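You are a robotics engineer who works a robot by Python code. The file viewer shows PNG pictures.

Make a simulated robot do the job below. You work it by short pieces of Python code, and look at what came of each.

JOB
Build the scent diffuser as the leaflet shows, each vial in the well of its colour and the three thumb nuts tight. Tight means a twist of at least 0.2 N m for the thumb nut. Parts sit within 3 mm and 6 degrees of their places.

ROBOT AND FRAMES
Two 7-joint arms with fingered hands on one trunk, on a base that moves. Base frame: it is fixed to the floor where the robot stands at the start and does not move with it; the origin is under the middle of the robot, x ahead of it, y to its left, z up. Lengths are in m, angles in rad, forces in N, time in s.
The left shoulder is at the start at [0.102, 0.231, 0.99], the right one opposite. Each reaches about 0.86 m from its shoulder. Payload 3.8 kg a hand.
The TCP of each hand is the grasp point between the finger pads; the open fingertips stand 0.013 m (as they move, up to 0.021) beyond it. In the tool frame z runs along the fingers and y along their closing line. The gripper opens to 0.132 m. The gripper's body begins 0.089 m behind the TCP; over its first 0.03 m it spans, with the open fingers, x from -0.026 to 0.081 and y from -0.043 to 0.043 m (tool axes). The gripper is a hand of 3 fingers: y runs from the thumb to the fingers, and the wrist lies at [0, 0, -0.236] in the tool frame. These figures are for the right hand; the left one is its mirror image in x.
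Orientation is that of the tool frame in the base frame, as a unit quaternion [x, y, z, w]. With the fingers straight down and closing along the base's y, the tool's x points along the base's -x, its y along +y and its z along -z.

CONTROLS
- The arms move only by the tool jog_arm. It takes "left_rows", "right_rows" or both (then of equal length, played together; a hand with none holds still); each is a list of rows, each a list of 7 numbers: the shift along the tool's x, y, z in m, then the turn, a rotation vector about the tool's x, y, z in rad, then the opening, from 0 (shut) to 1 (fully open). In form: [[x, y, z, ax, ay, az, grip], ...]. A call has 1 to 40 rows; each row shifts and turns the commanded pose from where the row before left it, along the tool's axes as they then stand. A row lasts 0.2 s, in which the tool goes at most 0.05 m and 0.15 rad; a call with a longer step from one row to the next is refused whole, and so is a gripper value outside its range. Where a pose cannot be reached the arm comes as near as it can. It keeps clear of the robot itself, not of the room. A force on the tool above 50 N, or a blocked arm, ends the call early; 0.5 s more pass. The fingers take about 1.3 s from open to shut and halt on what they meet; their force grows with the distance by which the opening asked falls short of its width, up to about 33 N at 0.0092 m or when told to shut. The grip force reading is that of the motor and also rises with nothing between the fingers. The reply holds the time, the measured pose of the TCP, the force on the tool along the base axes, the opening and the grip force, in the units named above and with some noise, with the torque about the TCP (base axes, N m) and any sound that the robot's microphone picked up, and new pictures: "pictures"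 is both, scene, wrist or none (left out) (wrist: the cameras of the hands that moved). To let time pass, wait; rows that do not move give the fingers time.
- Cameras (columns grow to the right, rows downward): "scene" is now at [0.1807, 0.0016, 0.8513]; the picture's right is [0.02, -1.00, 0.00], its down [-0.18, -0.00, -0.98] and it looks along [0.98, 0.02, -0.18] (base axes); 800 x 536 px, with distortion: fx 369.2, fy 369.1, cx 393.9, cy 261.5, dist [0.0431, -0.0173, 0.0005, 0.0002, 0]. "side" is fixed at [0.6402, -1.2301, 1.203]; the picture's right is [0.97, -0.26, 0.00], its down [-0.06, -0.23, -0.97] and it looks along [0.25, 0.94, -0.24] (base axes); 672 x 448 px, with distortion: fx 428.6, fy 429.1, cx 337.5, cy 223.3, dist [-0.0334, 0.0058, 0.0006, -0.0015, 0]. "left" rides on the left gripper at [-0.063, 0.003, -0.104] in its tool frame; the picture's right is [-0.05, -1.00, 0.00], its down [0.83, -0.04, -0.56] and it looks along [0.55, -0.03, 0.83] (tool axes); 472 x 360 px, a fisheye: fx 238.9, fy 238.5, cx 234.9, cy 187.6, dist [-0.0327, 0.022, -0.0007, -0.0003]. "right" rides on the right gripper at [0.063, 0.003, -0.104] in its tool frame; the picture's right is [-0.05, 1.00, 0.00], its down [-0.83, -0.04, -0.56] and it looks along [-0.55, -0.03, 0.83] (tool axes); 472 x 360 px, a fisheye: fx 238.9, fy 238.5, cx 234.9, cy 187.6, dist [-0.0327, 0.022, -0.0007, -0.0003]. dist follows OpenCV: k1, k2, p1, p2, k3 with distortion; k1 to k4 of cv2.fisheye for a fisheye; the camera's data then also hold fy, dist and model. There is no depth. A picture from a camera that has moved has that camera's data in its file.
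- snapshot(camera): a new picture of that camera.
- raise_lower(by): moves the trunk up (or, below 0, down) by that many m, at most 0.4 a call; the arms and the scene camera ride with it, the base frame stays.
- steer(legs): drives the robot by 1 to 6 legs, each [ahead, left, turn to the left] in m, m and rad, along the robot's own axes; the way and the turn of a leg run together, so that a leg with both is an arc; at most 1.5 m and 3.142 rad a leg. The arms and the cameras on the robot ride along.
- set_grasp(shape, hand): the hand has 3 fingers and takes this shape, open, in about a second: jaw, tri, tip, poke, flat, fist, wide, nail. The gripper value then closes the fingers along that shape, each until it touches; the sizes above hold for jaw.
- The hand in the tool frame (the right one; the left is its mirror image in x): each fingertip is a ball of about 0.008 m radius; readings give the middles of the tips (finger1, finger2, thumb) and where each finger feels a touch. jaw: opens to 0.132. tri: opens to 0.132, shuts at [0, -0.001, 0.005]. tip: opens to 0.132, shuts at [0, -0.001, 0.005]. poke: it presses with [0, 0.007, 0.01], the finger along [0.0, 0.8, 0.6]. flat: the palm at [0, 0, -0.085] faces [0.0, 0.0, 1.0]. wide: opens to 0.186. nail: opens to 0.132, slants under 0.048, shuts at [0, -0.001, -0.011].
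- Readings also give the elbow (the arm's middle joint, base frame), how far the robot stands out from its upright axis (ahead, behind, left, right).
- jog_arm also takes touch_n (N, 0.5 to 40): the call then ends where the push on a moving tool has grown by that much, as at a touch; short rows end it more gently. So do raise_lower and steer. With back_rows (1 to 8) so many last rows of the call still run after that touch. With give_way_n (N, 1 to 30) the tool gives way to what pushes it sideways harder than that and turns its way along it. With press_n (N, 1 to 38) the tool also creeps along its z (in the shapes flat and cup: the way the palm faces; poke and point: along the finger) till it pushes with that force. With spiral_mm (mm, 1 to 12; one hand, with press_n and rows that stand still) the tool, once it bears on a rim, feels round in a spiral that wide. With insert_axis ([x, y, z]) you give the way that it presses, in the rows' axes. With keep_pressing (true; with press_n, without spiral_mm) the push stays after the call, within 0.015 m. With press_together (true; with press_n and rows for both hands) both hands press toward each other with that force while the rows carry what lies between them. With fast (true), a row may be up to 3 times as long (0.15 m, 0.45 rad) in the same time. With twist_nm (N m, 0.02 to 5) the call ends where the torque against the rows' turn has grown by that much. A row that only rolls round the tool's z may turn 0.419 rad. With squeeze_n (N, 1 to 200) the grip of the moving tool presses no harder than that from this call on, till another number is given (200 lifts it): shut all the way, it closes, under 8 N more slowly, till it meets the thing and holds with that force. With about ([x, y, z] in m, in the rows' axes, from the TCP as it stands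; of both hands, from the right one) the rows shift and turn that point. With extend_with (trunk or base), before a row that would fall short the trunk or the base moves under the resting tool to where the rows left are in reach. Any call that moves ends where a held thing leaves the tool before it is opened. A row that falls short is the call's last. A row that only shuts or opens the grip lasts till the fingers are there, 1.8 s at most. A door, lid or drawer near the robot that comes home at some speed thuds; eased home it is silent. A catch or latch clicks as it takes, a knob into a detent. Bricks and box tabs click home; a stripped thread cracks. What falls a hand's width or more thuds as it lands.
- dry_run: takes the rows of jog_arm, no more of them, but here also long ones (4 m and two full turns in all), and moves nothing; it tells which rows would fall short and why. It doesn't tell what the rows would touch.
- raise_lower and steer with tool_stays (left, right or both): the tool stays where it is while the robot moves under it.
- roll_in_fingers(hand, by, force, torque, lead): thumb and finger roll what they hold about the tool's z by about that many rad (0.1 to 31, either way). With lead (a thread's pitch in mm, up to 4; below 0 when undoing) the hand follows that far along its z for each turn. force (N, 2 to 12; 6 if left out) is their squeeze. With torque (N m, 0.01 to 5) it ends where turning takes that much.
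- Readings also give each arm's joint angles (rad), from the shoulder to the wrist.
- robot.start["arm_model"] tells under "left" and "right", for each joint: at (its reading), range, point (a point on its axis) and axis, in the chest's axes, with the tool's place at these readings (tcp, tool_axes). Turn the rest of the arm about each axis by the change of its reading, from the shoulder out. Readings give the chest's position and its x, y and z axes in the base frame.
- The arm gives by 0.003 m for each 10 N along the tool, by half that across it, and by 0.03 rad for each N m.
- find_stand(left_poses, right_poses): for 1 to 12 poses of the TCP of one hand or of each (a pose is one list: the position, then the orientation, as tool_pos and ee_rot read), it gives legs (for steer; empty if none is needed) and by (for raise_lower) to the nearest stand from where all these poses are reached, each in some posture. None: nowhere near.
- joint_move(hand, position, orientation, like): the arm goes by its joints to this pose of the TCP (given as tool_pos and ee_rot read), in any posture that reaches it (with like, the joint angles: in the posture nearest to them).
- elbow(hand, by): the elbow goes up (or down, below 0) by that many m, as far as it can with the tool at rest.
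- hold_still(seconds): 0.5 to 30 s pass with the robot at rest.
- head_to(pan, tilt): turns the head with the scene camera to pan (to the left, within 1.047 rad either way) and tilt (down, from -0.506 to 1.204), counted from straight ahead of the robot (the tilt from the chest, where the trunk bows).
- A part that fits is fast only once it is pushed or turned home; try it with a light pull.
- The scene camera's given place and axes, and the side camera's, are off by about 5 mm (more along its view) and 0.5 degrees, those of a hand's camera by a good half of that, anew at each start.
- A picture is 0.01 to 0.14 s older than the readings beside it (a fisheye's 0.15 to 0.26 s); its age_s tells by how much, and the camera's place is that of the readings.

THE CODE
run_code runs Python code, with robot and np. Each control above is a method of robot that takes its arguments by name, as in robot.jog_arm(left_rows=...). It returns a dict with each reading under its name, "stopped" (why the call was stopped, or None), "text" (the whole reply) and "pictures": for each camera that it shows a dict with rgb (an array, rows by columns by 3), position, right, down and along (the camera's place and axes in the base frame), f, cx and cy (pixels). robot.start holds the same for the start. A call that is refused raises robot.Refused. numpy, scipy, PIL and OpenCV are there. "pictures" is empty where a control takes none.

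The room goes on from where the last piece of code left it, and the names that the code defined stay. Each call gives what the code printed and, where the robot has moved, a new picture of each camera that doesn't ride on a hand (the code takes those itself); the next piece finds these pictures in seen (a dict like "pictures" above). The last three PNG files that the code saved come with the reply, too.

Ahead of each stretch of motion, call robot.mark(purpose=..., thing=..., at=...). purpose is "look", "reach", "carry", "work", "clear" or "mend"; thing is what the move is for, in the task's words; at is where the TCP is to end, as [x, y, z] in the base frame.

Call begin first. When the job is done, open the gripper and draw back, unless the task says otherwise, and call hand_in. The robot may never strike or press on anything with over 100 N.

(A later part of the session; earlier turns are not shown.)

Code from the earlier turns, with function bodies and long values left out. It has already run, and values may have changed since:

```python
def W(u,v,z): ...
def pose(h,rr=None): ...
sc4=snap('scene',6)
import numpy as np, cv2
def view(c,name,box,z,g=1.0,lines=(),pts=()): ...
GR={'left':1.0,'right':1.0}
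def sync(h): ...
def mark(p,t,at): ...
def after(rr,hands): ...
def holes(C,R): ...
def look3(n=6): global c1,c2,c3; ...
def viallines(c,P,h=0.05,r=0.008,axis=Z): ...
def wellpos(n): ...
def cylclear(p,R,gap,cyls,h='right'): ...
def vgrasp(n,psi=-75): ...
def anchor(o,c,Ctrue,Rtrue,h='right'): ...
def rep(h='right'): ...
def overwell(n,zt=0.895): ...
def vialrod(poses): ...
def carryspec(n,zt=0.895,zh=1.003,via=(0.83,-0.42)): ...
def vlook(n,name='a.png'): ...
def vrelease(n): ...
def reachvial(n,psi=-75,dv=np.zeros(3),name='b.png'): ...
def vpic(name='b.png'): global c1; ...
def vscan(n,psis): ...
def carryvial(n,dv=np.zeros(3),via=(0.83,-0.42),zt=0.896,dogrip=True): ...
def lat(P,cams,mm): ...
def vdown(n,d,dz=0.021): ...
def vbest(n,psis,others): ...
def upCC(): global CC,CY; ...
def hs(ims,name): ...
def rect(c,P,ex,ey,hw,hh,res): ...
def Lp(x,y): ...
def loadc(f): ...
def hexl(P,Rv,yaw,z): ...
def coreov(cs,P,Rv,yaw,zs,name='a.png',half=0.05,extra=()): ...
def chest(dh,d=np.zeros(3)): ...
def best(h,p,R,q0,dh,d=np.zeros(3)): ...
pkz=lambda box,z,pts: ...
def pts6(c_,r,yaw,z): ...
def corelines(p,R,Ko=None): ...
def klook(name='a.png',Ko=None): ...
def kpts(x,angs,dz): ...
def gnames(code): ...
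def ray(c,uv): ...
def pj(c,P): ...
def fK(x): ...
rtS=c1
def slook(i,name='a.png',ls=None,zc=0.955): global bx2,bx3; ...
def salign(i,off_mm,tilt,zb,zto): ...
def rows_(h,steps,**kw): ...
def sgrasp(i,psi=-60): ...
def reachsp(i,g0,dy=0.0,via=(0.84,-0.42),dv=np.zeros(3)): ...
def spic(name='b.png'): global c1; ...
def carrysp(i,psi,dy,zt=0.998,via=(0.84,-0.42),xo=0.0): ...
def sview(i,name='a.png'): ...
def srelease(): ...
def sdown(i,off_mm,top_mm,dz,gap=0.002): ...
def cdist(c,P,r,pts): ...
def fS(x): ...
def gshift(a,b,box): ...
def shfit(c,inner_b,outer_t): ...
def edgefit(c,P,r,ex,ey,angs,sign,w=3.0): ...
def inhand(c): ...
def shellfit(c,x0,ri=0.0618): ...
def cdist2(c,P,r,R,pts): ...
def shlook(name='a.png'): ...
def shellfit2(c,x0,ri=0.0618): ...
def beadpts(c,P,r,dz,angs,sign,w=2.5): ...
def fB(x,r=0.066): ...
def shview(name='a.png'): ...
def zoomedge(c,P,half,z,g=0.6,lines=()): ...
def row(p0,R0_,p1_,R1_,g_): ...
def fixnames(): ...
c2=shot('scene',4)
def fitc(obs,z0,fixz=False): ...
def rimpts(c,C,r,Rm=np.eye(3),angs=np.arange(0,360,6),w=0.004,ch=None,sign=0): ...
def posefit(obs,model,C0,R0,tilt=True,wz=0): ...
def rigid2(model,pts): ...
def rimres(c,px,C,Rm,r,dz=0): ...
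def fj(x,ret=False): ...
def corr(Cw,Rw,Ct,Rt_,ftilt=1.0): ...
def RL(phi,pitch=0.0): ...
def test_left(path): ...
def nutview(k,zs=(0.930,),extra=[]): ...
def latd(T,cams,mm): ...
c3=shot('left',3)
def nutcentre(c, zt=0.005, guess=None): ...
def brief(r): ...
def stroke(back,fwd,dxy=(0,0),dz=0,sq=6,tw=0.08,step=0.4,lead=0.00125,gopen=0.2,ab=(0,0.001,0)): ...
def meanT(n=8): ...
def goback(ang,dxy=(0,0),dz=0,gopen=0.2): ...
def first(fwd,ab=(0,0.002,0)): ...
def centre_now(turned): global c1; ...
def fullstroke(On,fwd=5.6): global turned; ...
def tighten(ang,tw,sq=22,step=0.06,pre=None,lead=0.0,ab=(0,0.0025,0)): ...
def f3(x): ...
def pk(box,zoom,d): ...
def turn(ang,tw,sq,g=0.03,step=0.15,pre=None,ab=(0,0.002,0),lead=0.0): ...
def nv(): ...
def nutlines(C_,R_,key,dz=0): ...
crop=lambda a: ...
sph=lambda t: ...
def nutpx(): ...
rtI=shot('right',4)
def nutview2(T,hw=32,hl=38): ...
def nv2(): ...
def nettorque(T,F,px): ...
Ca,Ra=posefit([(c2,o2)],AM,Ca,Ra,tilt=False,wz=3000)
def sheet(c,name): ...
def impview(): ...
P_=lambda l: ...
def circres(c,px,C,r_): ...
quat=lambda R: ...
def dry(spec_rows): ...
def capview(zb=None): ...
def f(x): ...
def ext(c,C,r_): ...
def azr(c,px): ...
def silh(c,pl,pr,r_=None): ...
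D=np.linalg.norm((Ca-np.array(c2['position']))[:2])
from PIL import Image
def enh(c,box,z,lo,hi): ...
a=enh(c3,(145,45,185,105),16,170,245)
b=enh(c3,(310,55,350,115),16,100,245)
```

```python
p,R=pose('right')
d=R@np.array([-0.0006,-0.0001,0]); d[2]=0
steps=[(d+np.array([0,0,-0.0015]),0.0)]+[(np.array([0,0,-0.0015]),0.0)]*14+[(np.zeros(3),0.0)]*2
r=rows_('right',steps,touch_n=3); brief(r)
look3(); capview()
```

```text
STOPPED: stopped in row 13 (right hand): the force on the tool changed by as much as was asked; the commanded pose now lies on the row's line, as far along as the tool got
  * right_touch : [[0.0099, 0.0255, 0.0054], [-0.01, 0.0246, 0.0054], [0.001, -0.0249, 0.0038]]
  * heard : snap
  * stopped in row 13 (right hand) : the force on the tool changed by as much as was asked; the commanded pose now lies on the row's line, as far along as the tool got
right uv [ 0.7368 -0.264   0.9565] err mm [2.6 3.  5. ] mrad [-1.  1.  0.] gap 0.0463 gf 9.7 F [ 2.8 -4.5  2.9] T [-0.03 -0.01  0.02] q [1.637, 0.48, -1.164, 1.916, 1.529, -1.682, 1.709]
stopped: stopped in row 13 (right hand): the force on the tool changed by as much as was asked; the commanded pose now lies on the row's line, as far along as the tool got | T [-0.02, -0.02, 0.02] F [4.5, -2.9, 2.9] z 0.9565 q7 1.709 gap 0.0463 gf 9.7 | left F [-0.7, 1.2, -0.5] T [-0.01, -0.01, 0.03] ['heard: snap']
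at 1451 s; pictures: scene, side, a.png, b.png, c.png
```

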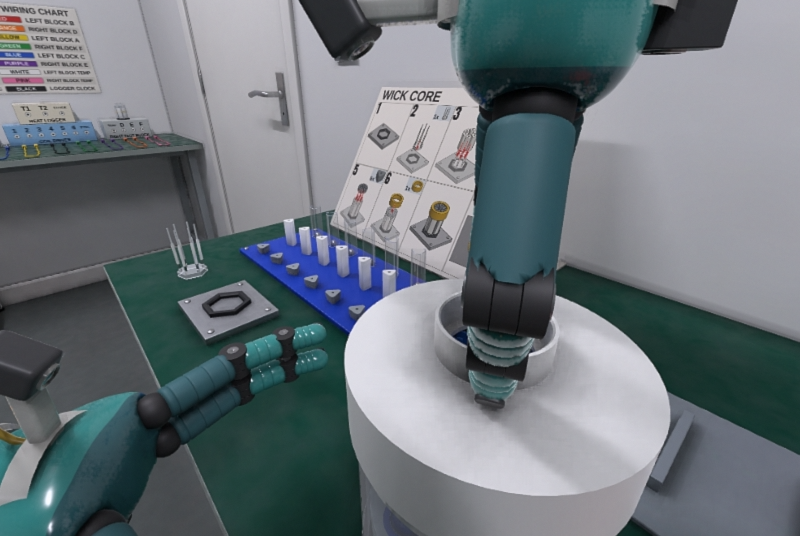

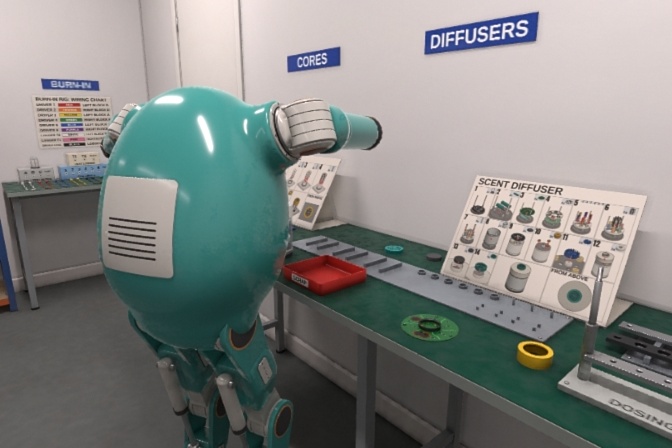

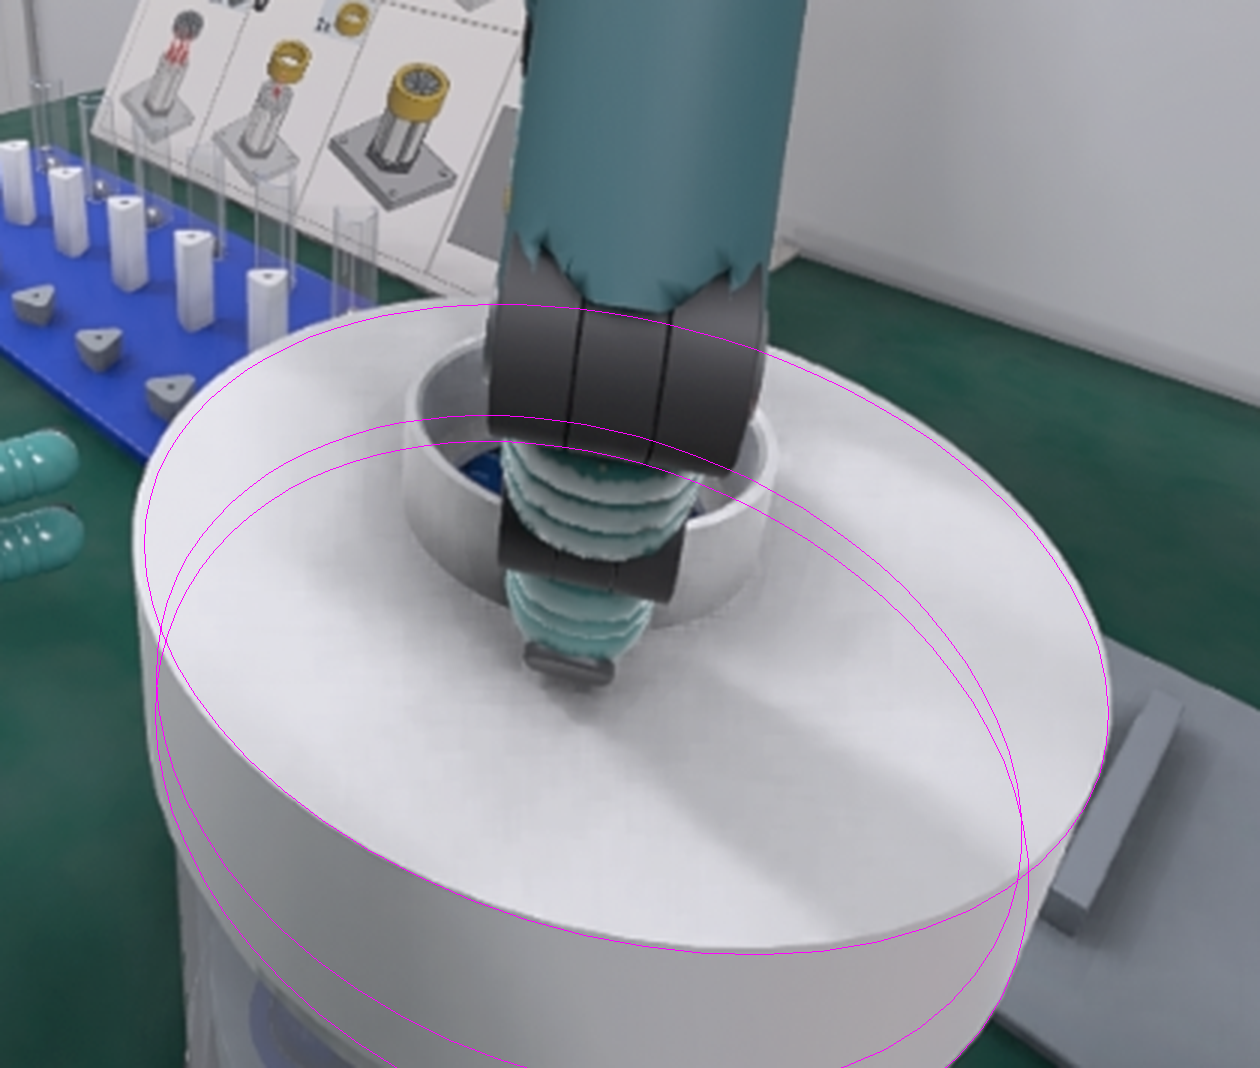

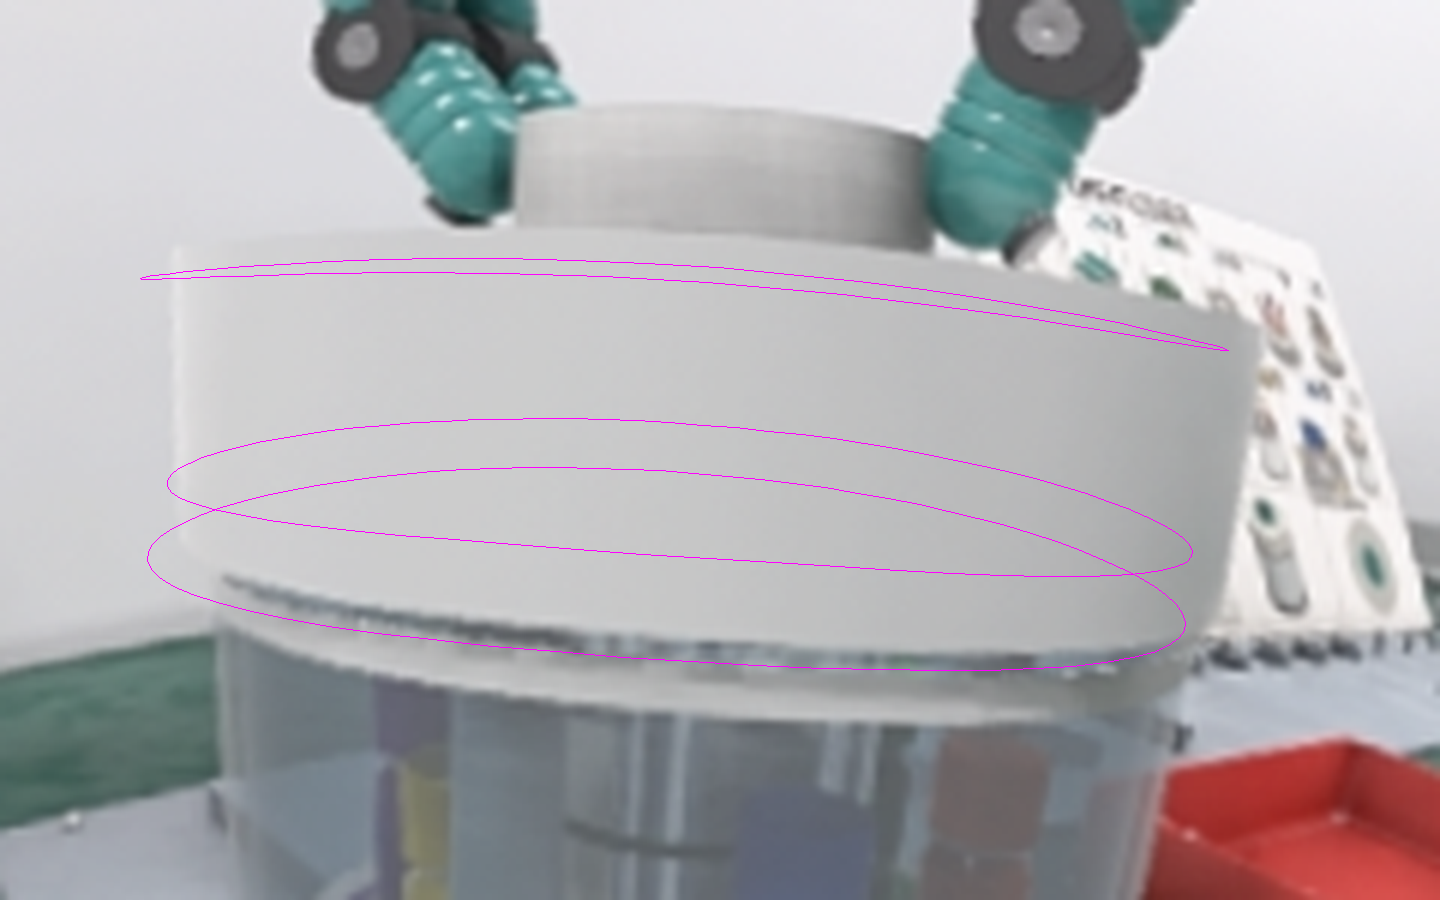

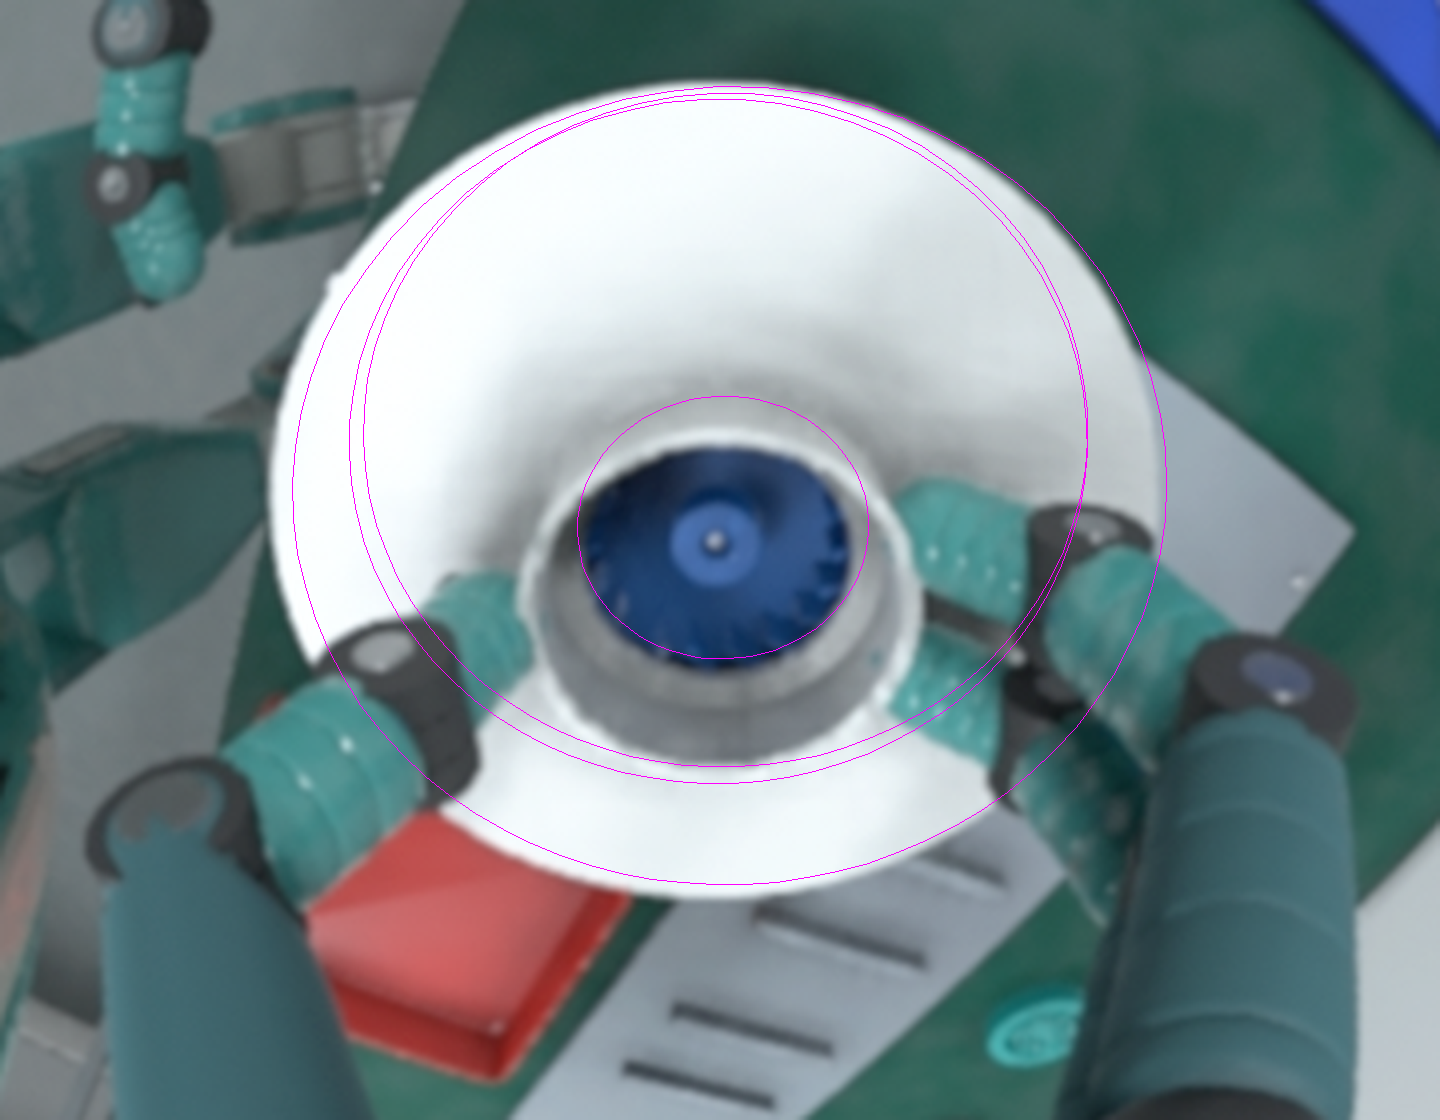

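```python
capL0=dict(c3); capS0=dict(c2)
p,R=pose('right')
mark('work','white cap',p+[0,0,-0.002])
d=np.array([0.0005,-0.0006,0])
rows=[list(map(float,R.T@d))+[0,0,0,0.0]]+[[0,0,0,0,0,0,0.0]]*9
r=robot.jog_arm(right_rows=rows,press_n=20,keep_pressing=True); GR['right']=0.0; after(r,[]); sync('right'); brief(r)
print(r['right_tool_pos'],r['right_mean force'],r.get('right_touch'))
look3()
a=view(capL0,None,(140,20,360,130),6,0.8); b=view(c3,None,(140,20,360,130),6,0.8)
Image.fromarray(np.vstack([a,b])).save('a.png')
```

```text
* right_still pressing with : 20
  * right_touch : [[0.01, 0.0279, 0.0071], [-0.0113, 0.0266, 0.0068], [0.0011, -0.0282, 0.0057]]
stopped: None | T [0.0, 0.0, 0.01] F [2.9, -2.7, 19.0] z 0.9568 q7 1.707 gap 0.047 gf 9.9 | left F [0.0, 0.2, 0.2] T [0.02, 0.02, 0.02] []
[0.7785, 0.0742, 0.9568] [3.96, -2.65, 18.27] [[0.01, 0.0279, 0.0071], [-0.0113, 0.0266, 0.0068], [0.0011, -0.0282, 0.0057]]
at 1453 s; pictures: scene, side, a.png
```

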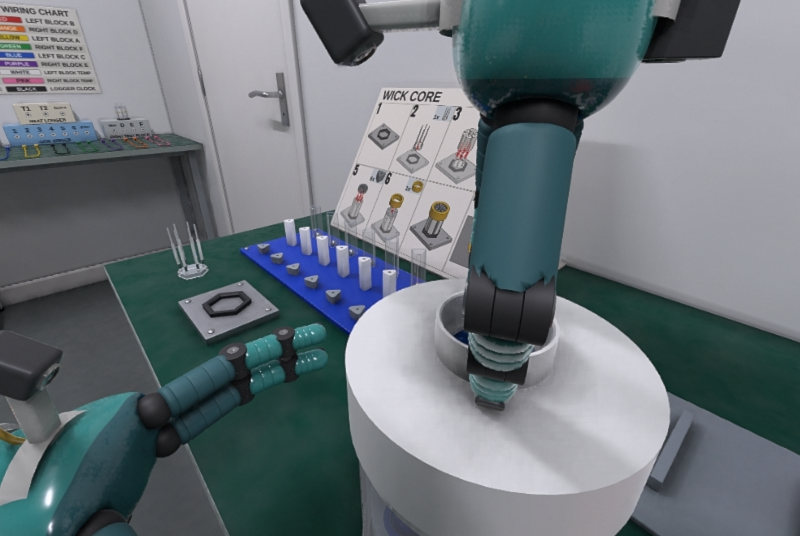

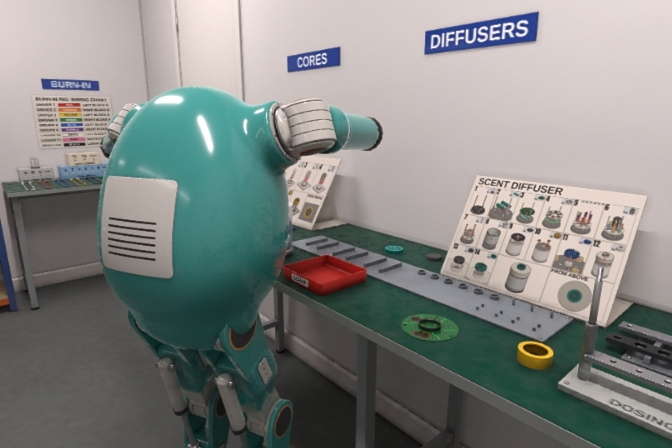

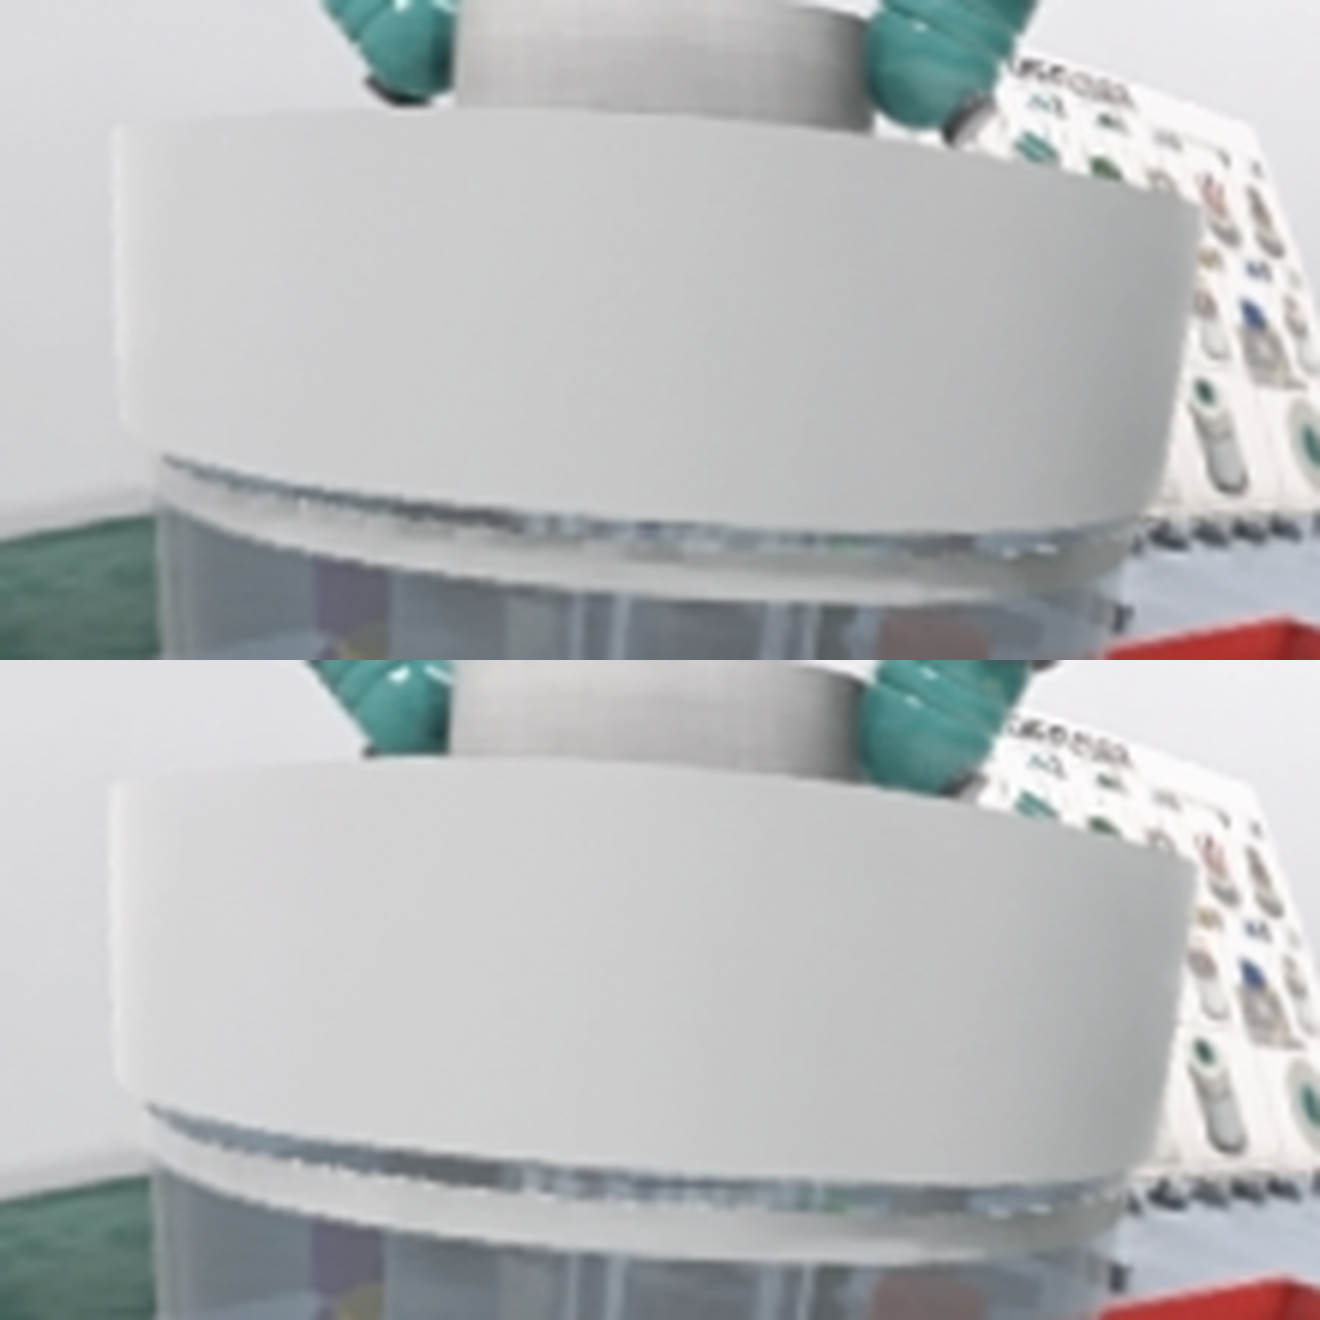

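```python
import os,glob
L=[]
for k,v in list(globals().items()):
    if isinstance(v,dict) and 'rgb' in v:
        try:
            Pq=W(1.05,-0.92,0.86); q=pj(v,Pq)[0]; dd=Pq-np.array(v['position'])
            if dd@np.array(v['along'])>0 and 0<q[0]<v['rgb'].shape[1] and 0<q[1]<v['rgb'].shape[0]:
                L.append((round(np.linalg.norm(dd)/v['f'],5),k,v['rgb'].shape,q.round(0)))
        except Exception as e: pass
for l in sorted(L,key=lambda t:t[0])[:15]: print(l)
print(sorted(glob.glob('*.png'))[:80])
```

```text
(np.float64(0.00066), 'cH', (360, 472, 3), array([390., 242.]))
(np.float64(0.0009), 'rt_a', (360, 472, 3), array([451., 148.]))
(np.float64(0.0009), 'rt_b', (360, 472, 3), array([451., 148.]))
(np.float64(0.0009), 'rt_c', (360, 472, 3), array([451., 148.]))
(np.float64(0.0009), 'rtS', (360, 472, 3), array([347., 147.]))
(np.float64(0.00091), 'cq', (360, 472, 3), array([345., 148.]))
(np.float64(0.001), 'rtI', (360, 472, 3), array([277., 302.]))
(np.float64(0.00104), 'cI1', (360, 472, 3), array([292., 345.]))
(np.float64(0.00119), 'c_2', (360, 472, 3), array([244., 354.]))
(np.float64(0.00135), 'rtN2', (360, 472, 3), array([101., 340.]))
(np.float64(0.00138), 'c1_0', (360, 472, 3), array([ 43., 333.]))
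(np.float64(0.00143), 'rtN', (360, 472, 3), array([ 61., 296.]))
(np.float64(0.00169), 'sc4', (536, 800, 3), array([491., 191.]))
(np.float64(0.0017), 'c_', (536, 800, 3), array([489., 191.]))
(np.float64(0.00182), 'rtK', (360, 472, 3), array([140., 358.]))
['a.png', 'a2.png', 'b.png', 'c.png']
at 1453 s; pictures: none, as the robot has not moved
```

```python
view(sc4,'a.png',(380,100,640,300),6,1.0)
view(rtI,'b.png',(150,200,400,360),6,1.0)
view(rtS,'c.png',(240,20,472,300),5,1.0)
```

```text
at 1453 s; pictures: a.png, b.png, c.png
```

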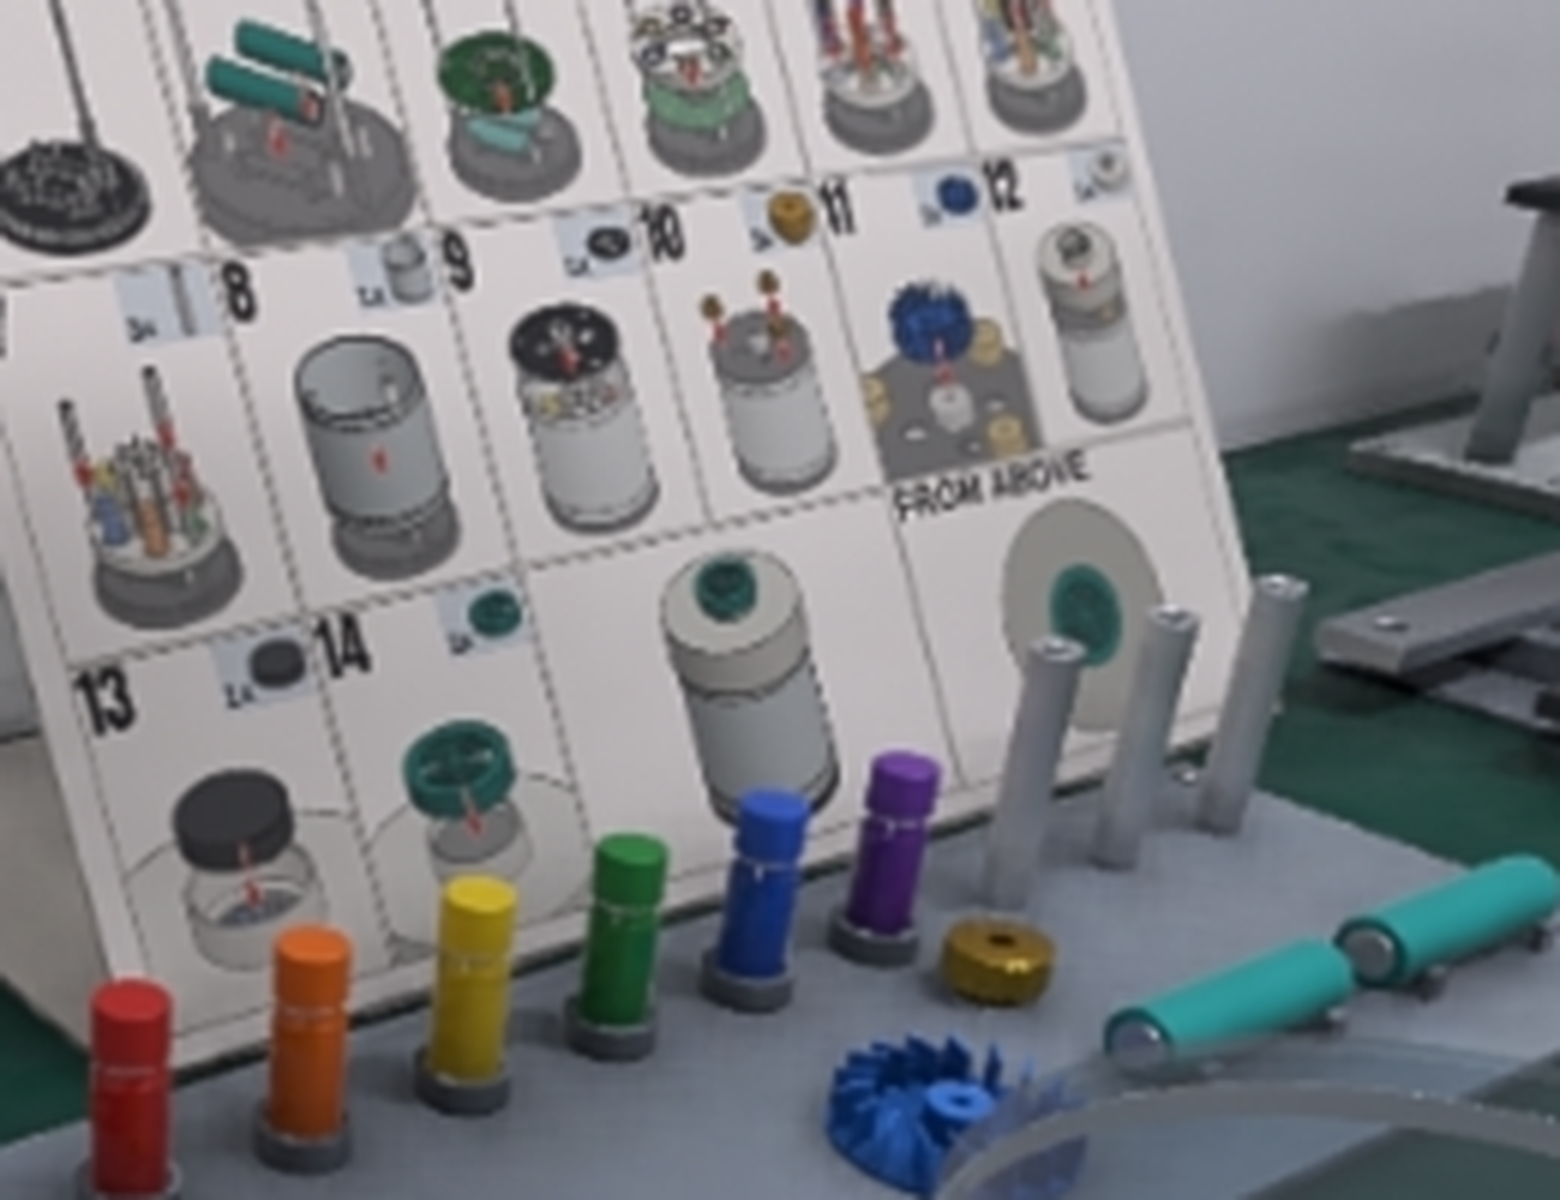

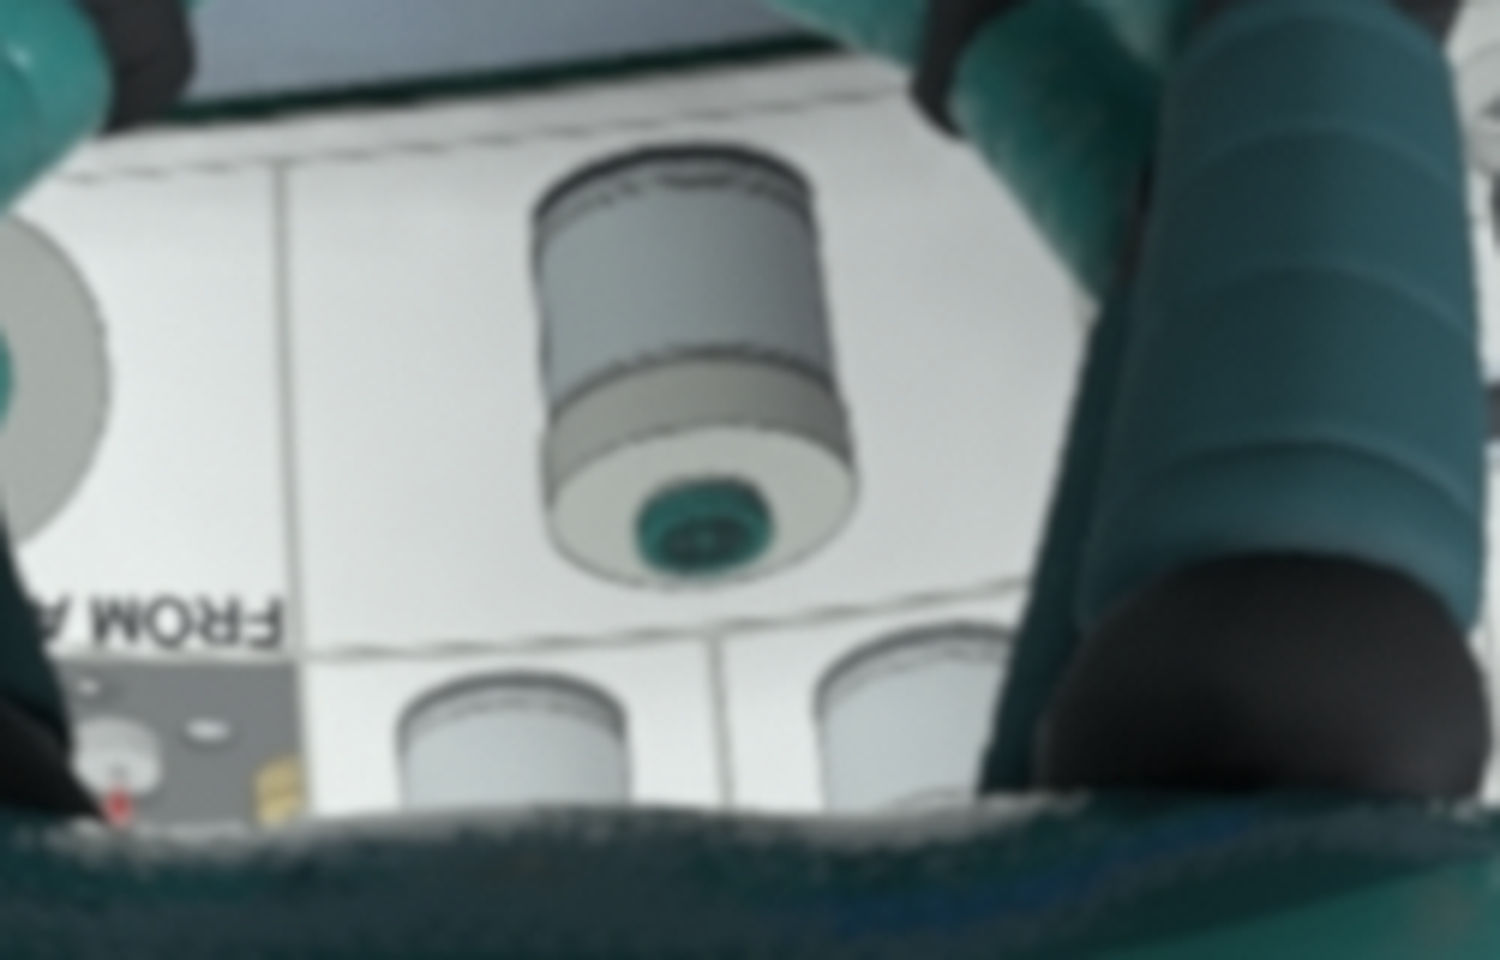

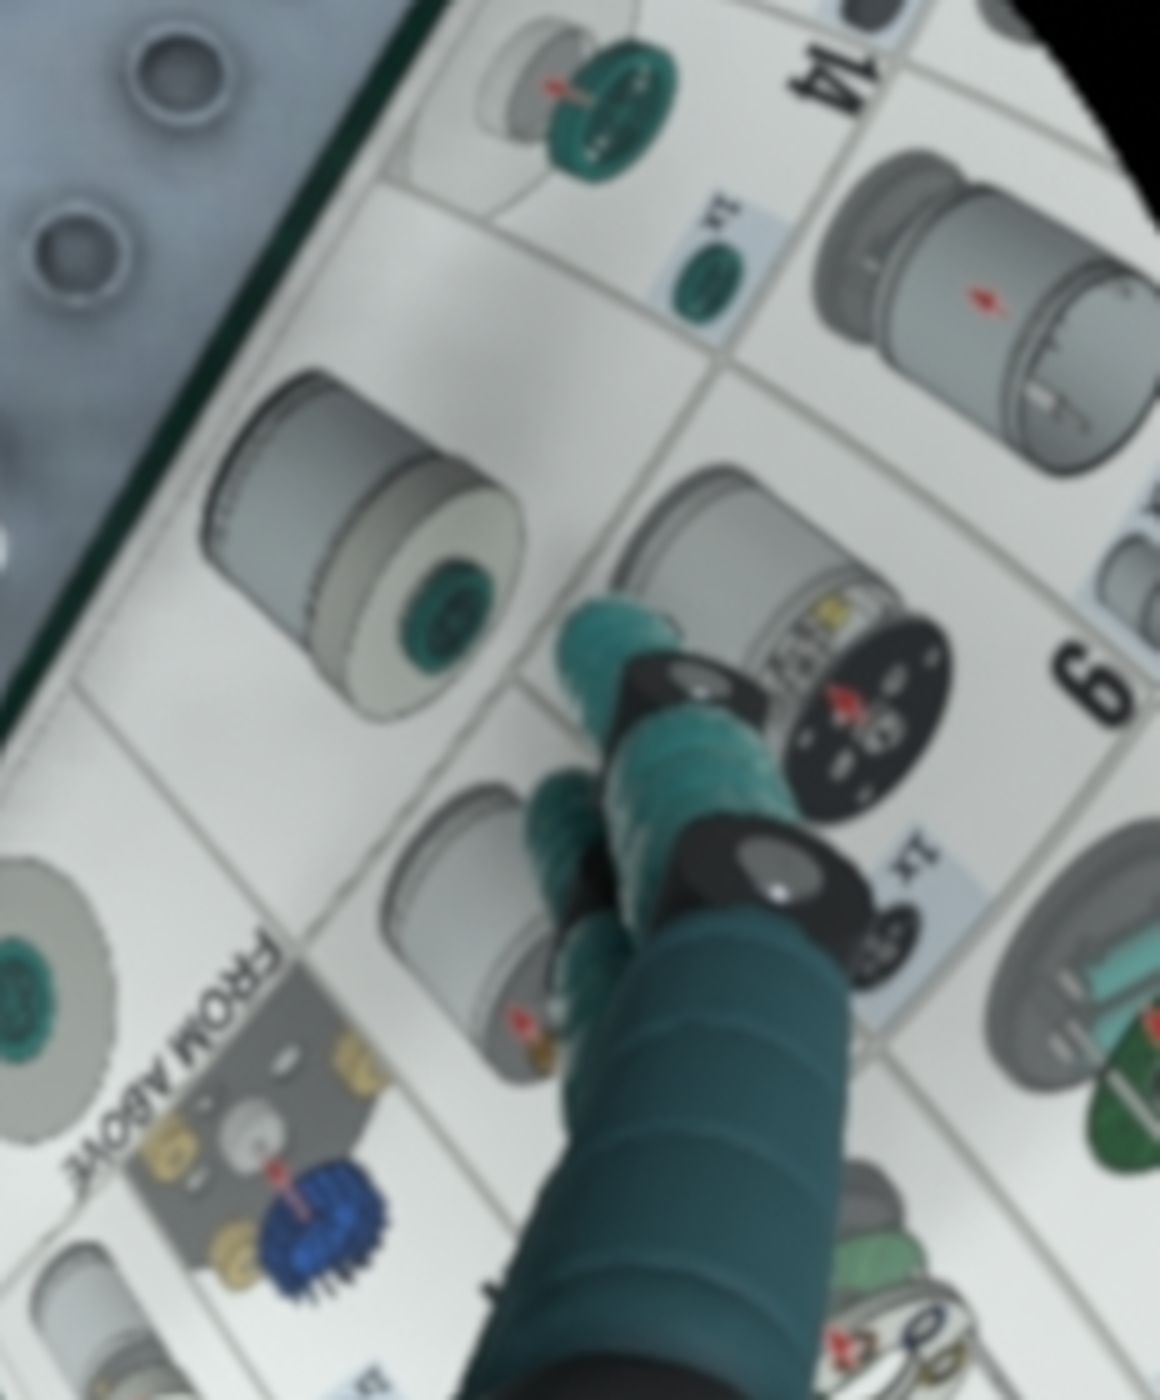

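```python
mark('work','white cap',pose('right')[0]+[0,0,0.002])
r=rows_('right',[(np.array([0.0002,-0.00015,0.0017]),0.0)]*3+[(np.zeros(3),0.0)]*3); brief(r)
print(r['right_tool_pos'],r['right_mean force'],r.get('right_touch'))
```

```text
* right_touch : [[0.0098, 0.0266, 0.0047], [-0.01, 0.0249, 0.005], [0.0025, -0.0256, 0.0038]]
right uv [ 0.736  -0.2646  0.9572] err mm [-0.3  0.5 -4.7] mrad [-1.  1. -0.] gap 0.047 gf 9.8 F [ 1.4 -1.   9.6] T [ 0.01 -0.    0.06] q [1.632, 0.483, -1.166, 1.922, 1.522, -1.679, 1.707]
stopped: None | T [0.01, 0.0, 0.06] F [1.7, -0.3, 9.6] z 0.9572 q7 1.707 gap 0.047 gf 9.8 | left F [0.8, 0.7, -0.4] T [0.02, 0.03, -0.02] []
[0.7786, 0.0741, 0.9572] [2.1, -0.75, 8.67] [[0.0098, 0.0266, 0.0047], [-0.01, 0.0249, 0.005], [0.0025, -0.0256, 0.0038]]
at 1455 s; pictures: scene, side
```

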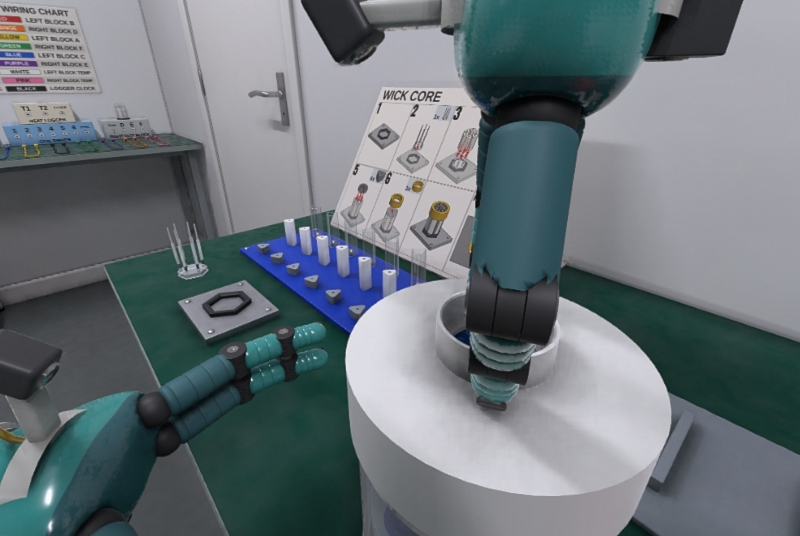

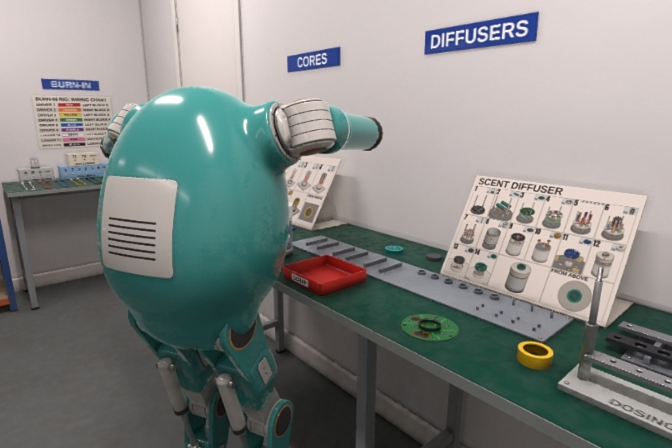

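```python
capL1=dict(c3)
r=rows_('right',[(np.array([0.0001,0,0.002]),0.0)]*3+[(np.zeros(3),0.0)]*3); brief(r)
print(r['right_tool_pos'],r['right_mean force'],r.get('right_touch'))
look3()
a=view(capL1,None,(140,20,360,130),6,0.8); b=view(c3,None,(140,20,360,130),6,0.8)
Image.fromarray(np.vstack([a,b])).save('a.png')
```

```text
* right_touch : [[0.0104, 0.0264, 0.0051], [-0.0103, 0.0246, 0.0049], [0.0025, -0.0249, 0.0032]]
right uv [ 0.7363 -0.2663  0.9581] err mm [-0.3 -1.  -9.8] mrad [-2.  4. -6.] gap 0.0462 gf 10.8 F [-0.3  0.4 -4.2] T [-0.    0.01  0.13] q [1.635, 0.483, -1.162, 1.922, 1.529, -1.682, 1.714]
stopped: None | T [-0.01, 0.01, 0.13] F [-0.4, 0.2, -4.2] z 0.9581 q7 1.714 gap 0.0462 gf 10.8 | left F [-0.3, -0.3, 0.6] T [0.0, -0.03, 0.04] []
[0.7796, 0.0727, 0.9581] [-0.01, 0.06, -3.9] [[0.0104, 0.0264, 0.0051], [-0.0103, 0.0246, 0.0049], [0.0025, -0.0249, 0.0032]]
at 1456 s; pictures: scene, side, a.png
```

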